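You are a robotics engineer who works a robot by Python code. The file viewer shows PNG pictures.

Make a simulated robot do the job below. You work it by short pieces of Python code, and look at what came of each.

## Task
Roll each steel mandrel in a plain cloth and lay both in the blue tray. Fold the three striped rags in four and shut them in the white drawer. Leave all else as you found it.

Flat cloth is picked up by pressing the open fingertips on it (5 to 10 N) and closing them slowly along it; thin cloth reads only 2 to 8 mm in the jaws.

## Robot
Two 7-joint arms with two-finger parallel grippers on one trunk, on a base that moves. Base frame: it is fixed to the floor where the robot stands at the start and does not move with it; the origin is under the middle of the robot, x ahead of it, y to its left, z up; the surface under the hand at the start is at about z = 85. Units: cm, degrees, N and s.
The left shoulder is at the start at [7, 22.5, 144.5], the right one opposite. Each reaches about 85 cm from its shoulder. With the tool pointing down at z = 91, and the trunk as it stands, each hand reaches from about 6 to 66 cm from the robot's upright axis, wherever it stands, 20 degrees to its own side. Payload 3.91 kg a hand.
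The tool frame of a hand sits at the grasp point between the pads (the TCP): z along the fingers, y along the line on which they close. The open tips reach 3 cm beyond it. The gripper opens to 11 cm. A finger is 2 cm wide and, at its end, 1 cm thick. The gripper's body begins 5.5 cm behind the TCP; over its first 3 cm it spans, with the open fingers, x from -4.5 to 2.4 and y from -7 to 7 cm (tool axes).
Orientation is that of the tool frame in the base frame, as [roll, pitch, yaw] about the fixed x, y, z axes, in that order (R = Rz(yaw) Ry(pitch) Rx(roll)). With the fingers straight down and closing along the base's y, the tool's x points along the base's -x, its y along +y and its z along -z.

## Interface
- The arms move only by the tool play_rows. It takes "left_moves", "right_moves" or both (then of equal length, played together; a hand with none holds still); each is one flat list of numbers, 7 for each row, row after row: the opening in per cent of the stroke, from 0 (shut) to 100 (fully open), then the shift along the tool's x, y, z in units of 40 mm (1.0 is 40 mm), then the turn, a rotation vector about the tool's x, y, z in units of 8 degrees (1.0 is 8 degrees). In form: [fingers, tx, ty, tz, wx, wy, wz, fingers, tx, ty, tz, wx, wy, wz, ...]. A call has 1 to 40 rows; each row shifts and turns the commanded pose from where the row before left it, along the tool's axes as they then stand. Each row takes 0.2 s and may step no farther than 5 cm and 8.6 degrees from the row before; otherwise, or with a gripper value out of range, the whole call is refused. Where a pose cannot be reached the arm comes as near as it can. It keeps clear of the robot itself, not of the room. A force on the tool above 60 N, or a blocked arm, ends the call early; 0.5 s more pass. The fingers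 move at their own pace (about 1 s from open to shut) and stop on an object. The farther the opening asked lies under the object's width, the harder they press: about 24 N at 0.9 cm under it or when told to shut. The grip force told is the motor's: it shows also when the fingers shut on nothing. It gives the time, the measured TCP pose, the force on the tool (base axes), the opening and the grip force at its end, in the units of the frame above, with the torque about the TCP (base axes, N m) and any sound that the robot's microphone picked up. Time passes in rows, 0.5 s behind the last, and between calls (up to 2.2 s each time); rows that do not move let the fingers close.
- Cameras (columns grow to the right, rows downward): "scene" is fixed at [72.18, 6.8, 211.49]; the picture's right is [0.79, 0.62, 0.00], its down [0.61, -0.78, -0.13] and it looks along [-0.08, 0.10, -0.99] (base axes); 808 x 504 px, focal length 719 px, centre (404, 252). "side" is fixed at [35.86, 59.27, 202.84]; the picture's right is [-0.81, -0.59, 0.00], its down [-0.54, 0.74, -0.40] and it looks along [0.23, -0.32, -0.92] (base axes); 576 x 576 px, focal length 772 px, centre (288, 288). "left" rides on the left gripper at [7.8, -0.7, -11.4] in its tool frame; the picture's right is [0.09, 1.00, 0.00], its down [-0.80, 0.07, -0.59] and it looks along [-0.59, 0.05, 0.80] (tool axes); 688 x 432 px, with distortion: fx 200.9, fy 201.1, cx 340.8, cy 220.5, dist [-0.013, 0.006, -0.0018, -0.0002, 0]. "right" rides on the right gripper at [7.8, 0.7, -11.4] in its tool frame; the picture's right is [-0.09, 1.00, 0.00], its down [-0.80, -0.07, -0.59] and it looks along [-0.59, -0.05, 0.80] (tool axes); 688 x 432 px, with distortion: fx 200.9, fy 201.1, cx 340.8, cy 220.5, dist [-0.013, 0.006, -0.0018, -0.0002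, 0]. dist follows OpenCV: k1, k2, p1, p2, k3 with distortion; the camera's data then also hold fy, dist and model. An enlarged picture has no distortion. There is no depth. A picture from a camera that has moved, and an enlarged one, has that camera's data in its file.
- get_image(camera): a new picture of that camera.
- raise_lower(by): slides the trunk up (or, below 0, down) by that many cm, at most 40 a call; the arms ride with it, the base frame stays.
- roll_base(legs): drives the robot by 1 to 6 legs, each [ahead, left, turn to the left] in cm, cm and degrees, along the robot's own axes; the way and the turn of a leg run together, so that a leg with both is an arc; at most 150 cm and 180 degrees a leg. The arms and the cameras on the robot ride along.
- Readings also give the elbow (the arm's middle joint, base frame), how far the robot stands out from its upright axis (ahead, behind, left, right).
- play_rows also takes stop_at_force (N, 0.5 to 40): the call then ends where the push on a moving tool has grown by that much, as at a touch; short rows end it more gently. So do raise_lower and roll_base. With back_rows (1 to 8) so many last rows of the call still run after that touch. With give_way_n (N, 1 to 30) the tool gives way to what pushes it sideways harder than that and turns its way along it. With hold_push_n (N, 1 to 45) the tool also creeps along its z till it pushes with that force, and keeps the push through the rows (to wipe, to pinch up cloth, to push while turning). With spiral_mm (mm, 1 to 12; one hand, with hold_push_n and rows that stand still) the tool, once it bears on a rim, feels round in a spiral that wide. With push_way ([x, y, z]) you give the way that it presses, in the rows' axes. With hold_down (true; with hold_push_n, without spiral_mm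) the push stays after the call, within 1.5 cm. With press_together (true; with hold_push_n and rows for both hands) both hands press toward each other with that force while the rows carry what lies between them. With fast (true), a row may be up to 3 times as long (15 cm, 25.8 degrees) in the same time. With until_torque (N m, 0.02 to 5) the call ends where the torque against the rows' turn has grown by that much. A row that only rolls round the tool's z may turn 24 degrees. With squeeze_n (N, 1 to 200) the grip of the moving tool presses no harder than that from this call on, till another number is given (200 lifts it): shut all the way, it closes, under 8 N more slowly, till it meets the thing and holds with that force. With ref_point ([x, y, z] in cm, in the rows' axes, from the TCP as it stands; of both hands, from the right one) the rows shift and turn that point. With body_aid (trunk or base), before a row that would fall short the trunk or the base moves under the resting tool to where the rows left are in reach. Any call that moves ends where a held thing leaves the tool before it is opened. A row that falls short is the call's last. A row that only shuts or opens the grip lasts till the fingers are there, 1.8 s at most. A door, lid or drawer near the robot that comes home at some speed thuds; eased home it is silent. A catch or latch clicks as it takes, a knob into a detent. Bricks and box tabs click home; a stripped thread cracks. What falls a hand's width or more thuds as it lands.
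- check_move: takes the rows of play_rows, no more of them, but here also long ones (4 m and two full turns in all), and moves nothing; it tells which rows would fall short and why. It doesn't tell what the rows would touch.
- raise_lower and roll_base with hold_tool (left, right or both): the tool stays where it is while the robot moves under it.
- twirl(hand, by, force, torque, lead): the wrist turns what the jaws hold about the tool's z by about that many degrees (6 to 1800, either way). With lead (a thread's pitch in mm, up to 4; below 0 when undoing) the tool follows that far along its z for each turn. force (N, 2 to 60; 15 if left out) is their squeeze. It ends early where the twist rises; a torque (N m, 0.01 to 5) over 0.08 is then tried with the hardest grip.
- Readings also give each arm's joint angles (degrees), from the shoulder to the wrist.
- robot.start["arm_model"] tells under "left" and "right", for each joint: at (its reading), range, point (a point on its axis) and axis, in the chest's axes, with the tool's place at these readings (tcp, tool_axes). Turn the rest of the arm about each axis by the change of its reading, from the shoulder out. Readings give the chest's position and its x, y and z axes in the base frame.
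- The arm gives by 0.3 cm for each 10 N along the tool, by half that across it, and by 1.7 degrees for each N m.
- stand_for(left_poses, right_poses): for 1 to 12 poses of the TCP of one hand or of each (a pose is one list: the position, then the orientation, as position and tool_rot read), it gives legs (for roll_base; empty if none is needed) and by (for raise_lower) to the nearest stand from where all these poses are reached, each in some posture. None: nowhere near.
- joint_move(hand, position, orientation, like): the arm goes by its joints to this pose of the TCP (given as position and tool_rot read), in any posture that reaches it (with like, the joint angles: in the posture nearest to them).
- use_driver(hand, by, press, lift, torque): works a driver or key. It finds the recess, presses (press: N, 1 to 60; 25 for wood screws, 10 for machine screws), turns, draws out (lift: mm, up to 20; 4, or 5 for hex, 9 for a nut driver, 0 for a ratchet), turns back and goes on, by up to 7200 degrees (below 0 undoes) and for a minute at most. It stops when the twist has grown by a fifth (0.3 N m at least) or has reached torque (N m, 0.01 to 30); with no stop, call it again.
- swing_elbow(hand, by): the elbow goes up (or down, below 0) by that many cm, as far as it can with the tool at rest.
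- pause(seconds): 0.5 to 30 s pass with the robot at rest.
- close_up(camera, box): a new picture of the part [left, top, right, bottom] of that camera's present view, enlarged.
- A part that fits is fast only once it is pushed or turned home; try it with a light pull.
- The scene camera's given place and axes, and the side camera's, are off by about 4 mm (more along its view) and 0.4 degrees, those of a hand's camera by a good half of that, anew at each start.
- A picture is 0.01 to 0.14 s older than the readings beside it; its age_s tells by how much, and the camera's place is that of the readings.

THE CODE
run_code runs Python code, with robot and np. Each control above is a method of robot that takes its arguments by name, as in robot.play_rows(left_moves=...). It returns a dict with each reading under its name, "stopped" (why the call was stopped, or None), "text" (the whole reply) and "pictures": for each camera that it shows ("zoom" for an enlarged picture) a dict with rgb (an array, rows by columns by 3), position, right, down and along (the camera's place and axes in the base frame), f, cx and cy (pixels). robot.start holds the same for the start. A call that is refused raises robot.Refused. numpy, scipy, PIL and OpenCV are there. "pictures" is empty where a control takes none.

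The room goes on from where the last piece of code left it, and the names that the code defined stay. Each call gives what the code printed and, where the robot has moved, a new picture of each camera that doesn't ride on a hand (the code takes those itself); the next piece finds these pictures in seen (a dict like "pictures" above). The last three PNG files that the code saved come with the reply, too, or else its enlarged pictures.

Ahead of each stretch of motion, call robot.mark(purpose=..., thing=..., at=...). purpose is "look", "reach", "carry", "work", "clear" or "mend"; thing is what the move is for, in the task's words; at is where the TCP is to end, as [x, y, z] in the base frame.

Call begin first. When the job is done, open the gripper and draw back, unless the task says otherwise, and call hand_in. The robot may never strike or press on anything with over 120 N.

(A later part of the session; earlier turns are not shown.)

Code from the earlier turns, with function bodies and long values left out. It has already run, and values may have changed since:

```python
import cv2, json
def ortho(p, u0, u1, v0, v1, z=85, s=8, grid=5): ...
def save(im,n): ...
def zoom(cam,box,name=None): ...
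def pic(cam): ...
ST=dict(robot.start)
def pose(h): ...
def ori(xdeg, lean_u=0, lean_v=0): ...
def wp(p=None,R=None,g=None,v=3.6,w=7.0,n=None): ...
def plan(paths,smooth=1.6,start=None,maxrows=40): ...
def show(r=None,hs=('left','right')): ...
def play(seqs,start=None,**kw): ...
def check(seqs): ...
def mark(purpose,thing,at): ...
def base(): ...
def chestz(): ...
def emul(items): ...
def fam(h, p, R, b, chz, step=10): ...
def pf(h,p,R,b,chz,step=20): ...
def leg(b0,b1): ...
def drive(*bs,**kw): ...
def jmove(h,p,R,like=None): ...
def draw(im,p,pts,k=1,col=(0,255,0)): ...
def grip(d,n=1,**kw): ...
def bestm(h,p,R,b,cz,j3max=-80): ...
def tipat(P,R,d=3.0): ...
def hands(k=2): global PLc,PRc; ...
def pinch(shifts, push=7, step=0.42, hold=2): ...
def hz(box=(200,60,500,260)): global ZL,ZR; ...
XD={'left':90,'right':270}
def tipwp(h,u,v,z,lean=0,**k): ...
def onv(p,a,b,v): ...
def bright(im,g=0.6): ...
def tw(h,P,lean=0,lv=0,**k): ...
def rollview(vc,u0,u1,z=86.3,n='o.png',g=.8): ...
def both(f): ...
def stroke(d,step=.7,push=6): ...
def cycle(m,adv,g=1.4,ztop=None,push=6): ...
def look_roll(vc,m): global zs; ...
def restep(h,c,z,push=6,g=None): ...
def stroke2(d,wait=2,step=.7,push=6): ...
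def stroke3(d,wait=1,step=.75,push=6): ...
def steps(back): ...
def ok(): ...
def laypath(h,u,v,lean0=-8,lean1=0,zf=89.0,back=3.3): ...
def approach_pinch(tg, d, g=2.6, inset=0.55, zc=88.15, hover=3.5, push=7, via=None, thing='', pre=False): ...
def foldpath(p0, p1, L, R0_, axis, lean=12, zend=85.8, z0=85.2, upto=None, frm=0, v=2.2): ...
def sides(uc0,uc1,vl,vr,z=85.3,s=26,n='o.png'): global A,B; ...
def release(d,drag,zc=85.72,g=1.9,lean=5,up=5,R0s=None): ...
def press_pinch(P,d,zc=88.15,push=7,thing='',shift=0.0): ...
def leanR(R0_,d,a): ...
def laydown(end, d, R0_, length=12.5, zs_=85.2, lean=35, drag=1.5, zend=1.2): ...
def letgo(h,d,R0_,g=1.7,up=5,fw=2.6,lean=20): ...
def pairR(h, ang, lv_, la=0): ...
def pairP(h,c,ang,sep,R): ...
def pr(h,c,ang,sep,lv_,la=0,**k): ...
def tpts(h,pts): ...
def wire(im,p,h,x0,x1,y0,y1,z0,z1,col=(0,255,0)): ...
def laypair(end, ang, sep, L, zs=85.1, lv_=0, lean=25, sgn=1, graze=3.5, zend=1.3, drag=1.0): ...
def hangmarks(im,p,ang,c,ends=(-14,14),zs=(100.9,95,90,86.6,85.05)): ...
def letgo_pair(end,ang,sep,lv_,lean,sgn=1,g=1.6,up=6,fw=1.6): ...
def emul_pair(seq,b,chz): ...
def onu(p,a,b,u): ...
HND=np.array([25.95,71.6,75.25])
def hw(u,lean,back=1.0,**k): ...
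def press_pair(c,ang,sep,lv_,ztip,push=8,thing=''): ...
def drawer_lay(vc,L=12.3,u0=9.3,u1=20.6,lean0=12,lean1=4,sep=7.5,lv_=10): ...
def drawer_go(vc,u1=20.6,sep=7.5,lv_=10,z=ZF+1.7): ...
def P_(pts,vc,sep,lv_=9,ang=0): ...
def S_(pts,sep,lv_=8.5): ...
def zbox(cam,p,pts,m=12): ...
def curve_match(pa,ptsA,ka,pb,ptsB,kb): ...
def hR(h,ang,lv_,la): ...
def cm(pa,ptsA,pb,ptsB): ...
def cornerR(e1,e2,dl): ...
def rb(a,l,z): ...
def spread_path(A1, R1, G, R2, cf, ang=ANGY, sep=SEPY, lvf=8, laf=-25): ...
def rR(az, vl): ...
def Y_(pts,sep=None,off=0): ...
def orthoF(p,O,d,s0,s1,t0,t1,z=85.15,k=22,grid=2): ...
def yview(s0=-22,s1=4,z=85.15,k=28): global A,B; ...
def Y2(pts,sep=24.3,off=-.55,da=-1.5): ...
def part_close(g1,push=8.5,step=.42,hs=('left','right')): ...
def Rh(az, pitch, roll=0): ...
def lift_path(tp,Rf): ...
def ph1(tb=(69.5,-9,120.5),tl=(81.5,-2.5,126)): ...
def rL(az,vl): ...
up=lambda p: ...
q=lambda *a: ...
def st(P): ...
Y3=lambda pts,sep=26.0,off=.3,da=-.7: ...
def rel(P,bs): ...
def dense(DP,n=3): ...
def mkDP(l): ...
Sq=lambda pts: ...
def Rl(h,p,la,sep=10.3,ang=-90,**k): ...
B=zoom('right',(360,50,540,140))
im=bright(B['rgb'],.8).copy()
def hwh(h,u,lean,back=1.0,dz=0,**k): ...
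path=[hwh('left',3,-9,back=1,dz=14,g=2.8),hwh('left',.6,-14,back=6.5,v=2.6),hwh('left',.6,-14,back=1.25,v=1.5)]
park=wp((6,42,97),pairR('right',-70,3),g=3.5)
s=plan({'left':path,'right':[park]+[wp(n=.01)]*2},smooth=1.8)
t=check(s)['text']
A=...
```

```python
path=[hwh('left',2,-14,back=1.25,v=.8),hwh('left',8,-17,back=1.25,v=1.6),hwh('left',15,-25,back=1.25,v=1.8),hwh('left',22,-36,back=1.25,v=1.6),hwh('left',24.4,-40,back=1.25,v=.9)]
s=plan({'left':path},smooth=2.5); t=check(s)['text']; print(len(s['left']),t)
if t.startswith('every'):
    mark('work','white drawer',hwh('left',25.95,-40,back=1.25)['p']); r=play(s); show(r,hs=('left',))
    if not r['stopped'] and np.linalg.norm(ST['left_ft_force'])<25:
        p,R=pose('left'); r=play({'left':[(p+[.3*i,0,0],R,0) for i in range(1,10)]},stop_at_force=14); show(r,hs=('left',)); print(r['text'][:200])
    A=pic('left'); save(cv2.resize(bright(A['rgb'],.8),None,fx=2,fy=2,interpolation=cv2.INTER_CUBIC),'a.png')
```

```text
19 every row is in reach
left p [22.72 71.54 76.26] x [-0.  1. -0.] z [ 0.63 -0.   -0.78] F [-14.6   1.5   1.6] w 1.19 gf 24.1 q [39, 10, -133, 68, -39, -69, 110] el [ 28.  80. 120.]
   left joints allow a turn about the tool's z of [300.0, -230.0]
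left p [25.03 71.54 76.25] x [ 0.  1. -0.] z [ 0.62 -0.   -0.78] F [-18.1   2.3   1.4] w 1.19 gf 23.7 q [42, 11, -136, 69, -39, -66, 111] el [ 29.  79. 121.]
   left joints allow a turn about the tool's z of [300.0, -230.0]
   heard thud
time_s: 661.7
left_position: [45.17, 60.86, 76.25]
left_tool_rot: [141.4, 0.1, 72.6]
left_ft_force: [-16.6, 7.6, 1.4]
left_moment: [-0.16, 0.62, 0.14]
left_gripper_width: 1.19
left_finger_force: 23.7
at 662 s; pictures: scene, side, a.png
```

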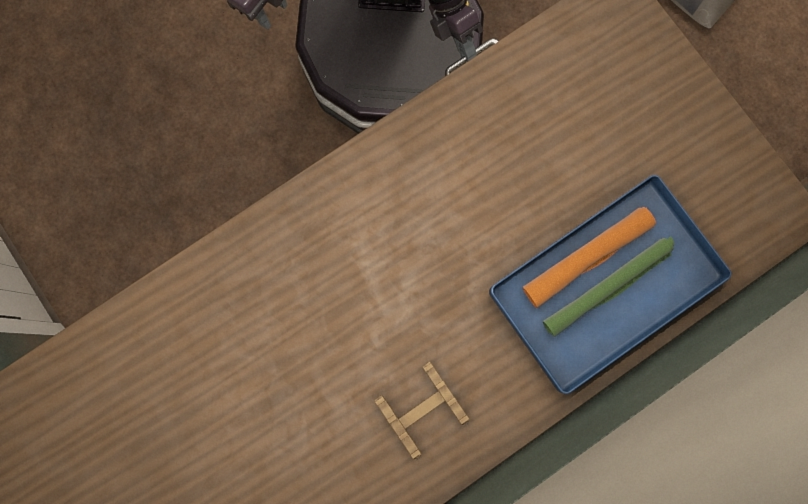

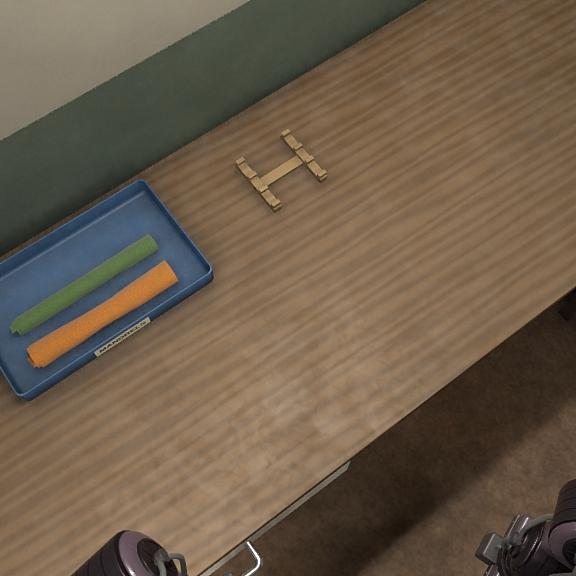

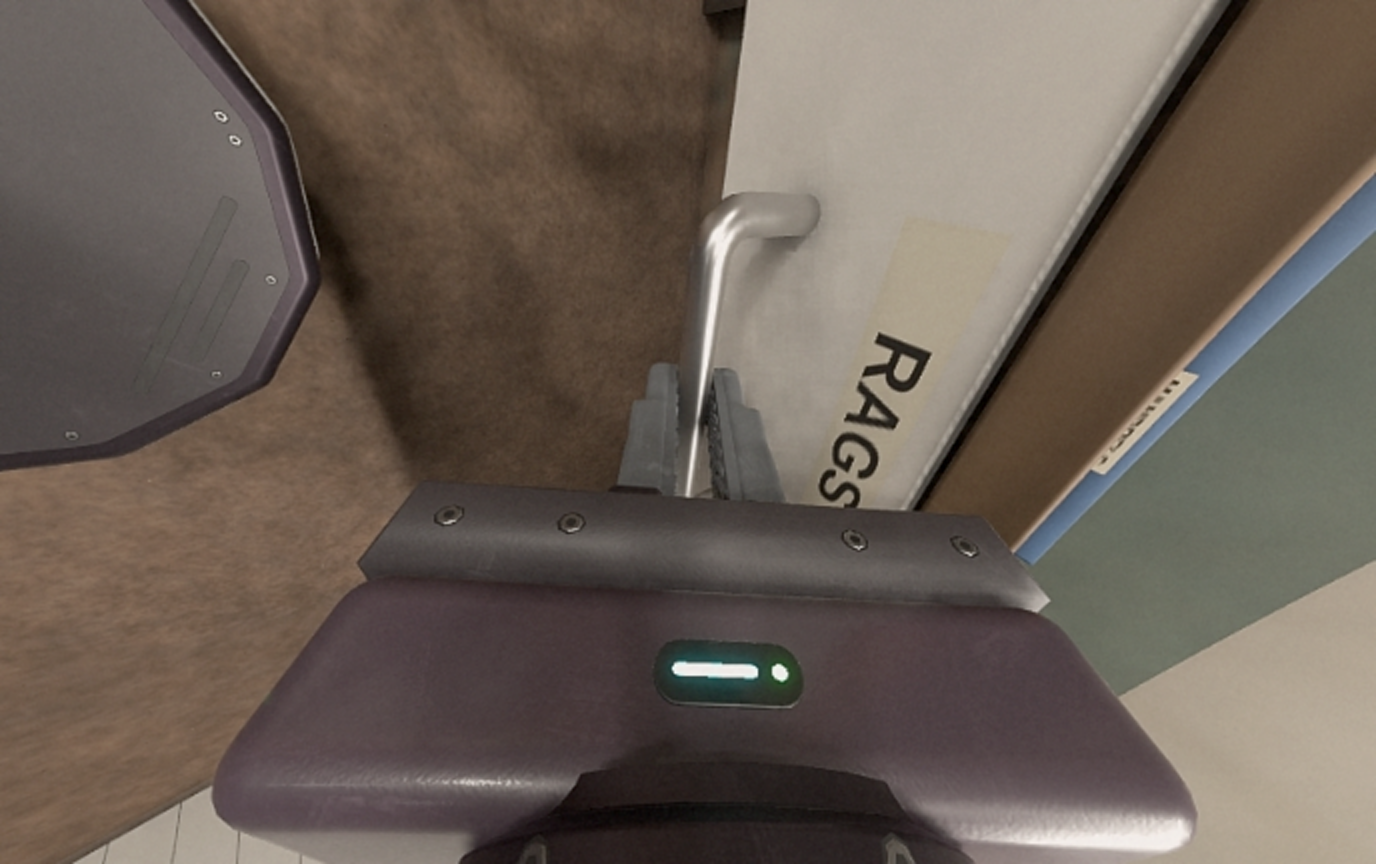

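```python
p,R=pose('left'); zt=R.as_matrix()[:,2]
path=[wp(p+[-.3,0,0],R,g=2.9,n=3),wp(n=1.5),wp(p+[-.3,0,0]-5*zt,R,v=1.8),wp((17,73,90),ori(80,-22),g=5,v=3),wp((15,73,97),ori(60,-5),g=6,v=3)]
s=plan({'left':path},smooth=1.6); t=check(s)['text']; print(len(s['left']),t)
if t.startswith('every'):
    mark('clear','white drawer',s['left'][-1][0]); show(play(s))
S1=robot.get_image(camera='scene')['pictures']['scene']['rgb']; S0=robot.start['pictures']['scene']['rgb']; D1=robot.get_image(camera='side')['pictures']['side']['rgb']; D0=robot.start['pictures']['side']['rgb']
save(np.vstack([np.hstack([S0,D0[72:]]),np.hstack([S1,D1[72:]])]),'a.png')
k=lambda im:cv2.resize(im,None,fx=5,fy=5,interpolation=cv2.INTER_CUBIC)
save(np.vstack([np.hstack([k(S0[20:100,420:520]),k(S1[20:100,420:520])]),np.hstack([k(D0[496:576,200:300]),k(D1[496:576,200:300])])]),'b.png')
Z=zoom('scene',(480,165,745,405)); save(Z['rgb'],'c.png')
```

```text
17 every row is in reach
left p [15.85 73.08 96.83] x [0.5  0.86 0.06] z [ 0.11  0.   -0.99] F [0.6 0.6 0.9] w 5.97 gf 0.0 q [52, 40, -109, 125, -74, -54, 95] el [ 37.  90. 129.]
right p [ 6.01 42.11 96.9 ] x [-0.94 -0.34 -0.05] z [ 0.05  0.02 -1.  ] F [-1.7  0.4 -0.2] w 3.57 gf 0.0 q [62, 49, -105, 115, -60, -31, 90] el [-16.  24. 134.]
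   left joints allow a turn about the tool's z of [290.0, -90.0]
at 667 s; pictures: scene, side, a.png, b.png, c.png
```

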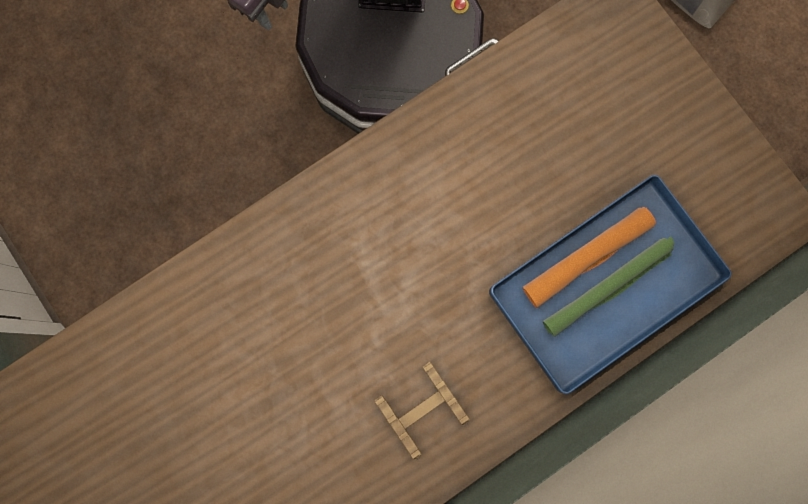

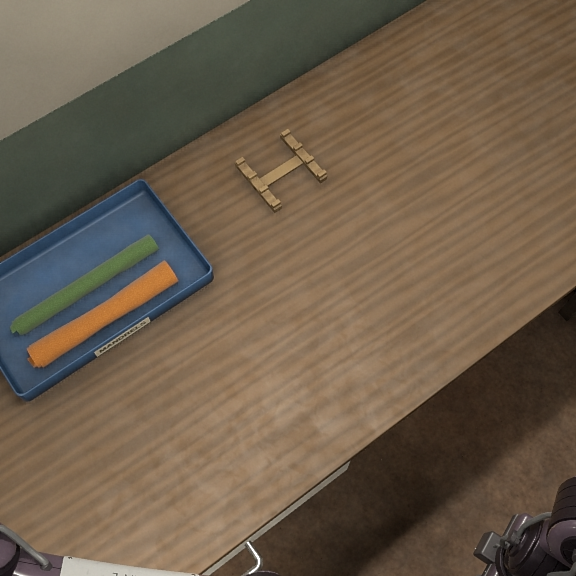

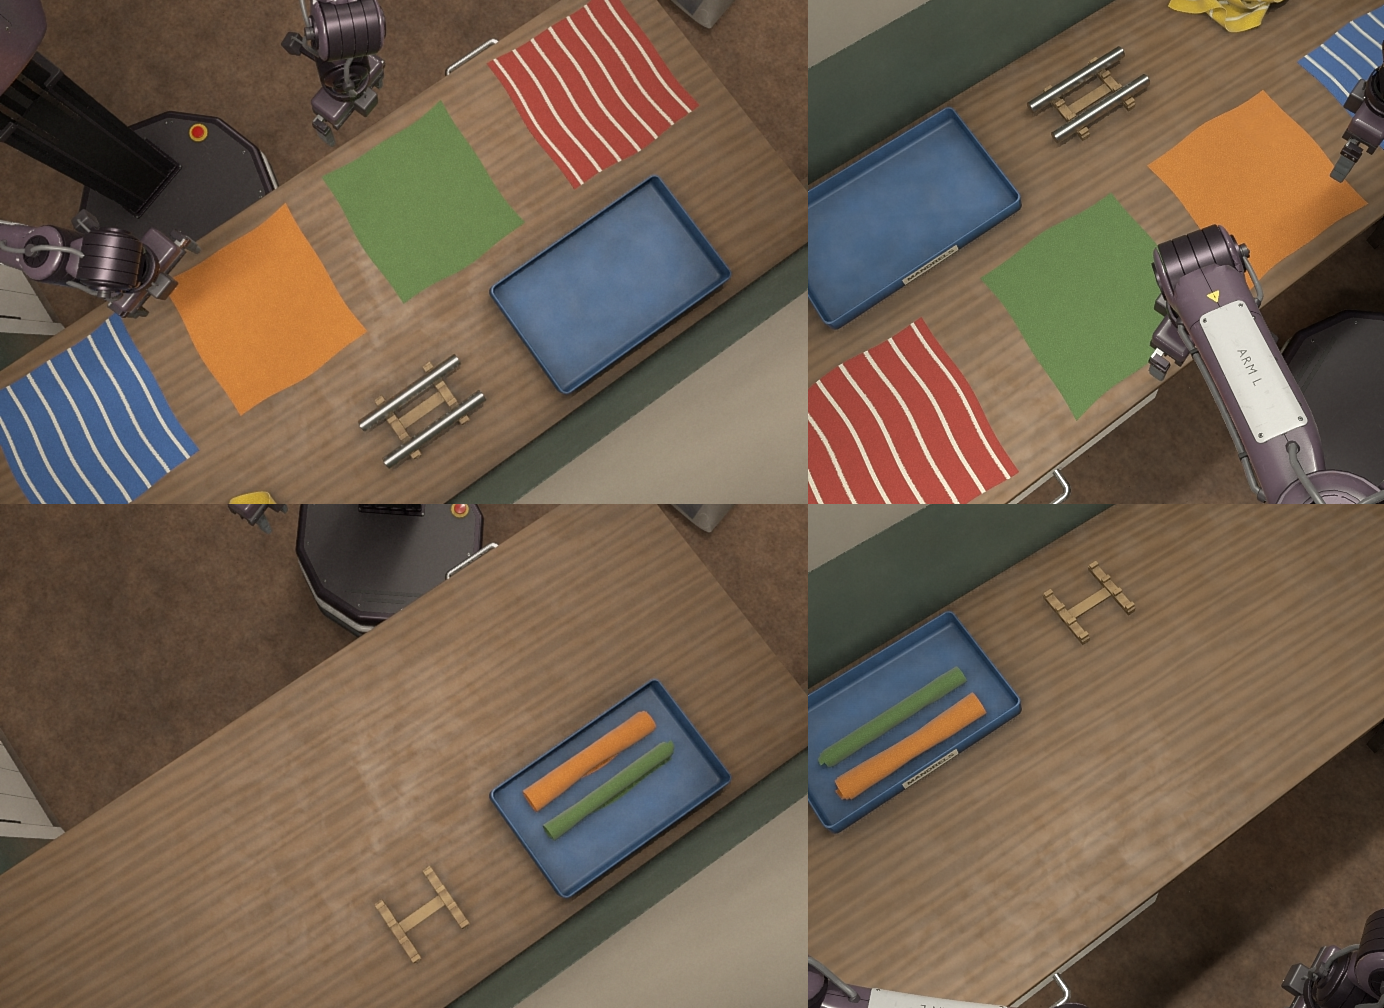

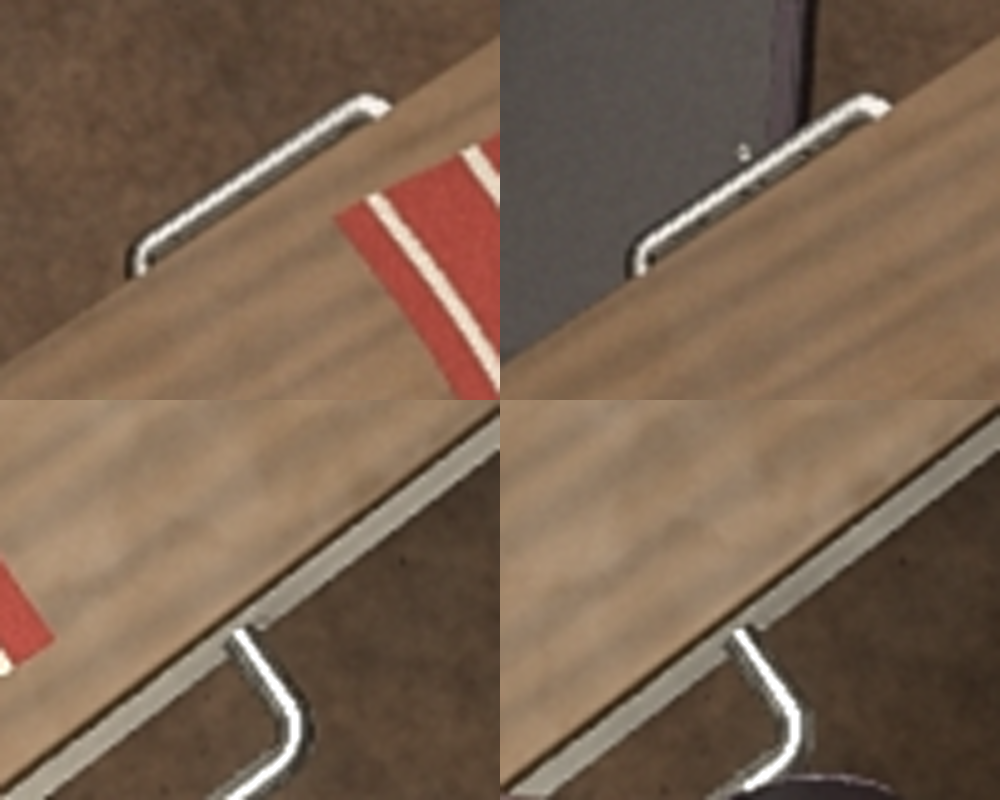

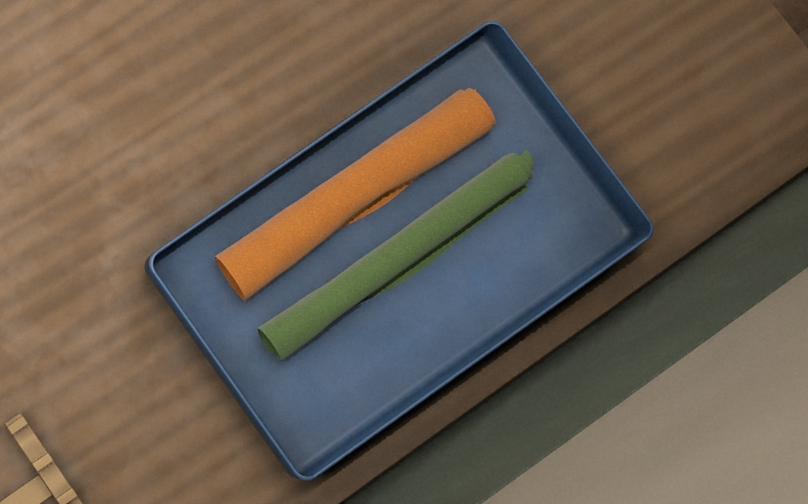

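Request:
hand_in()

```text
Handed in.
```

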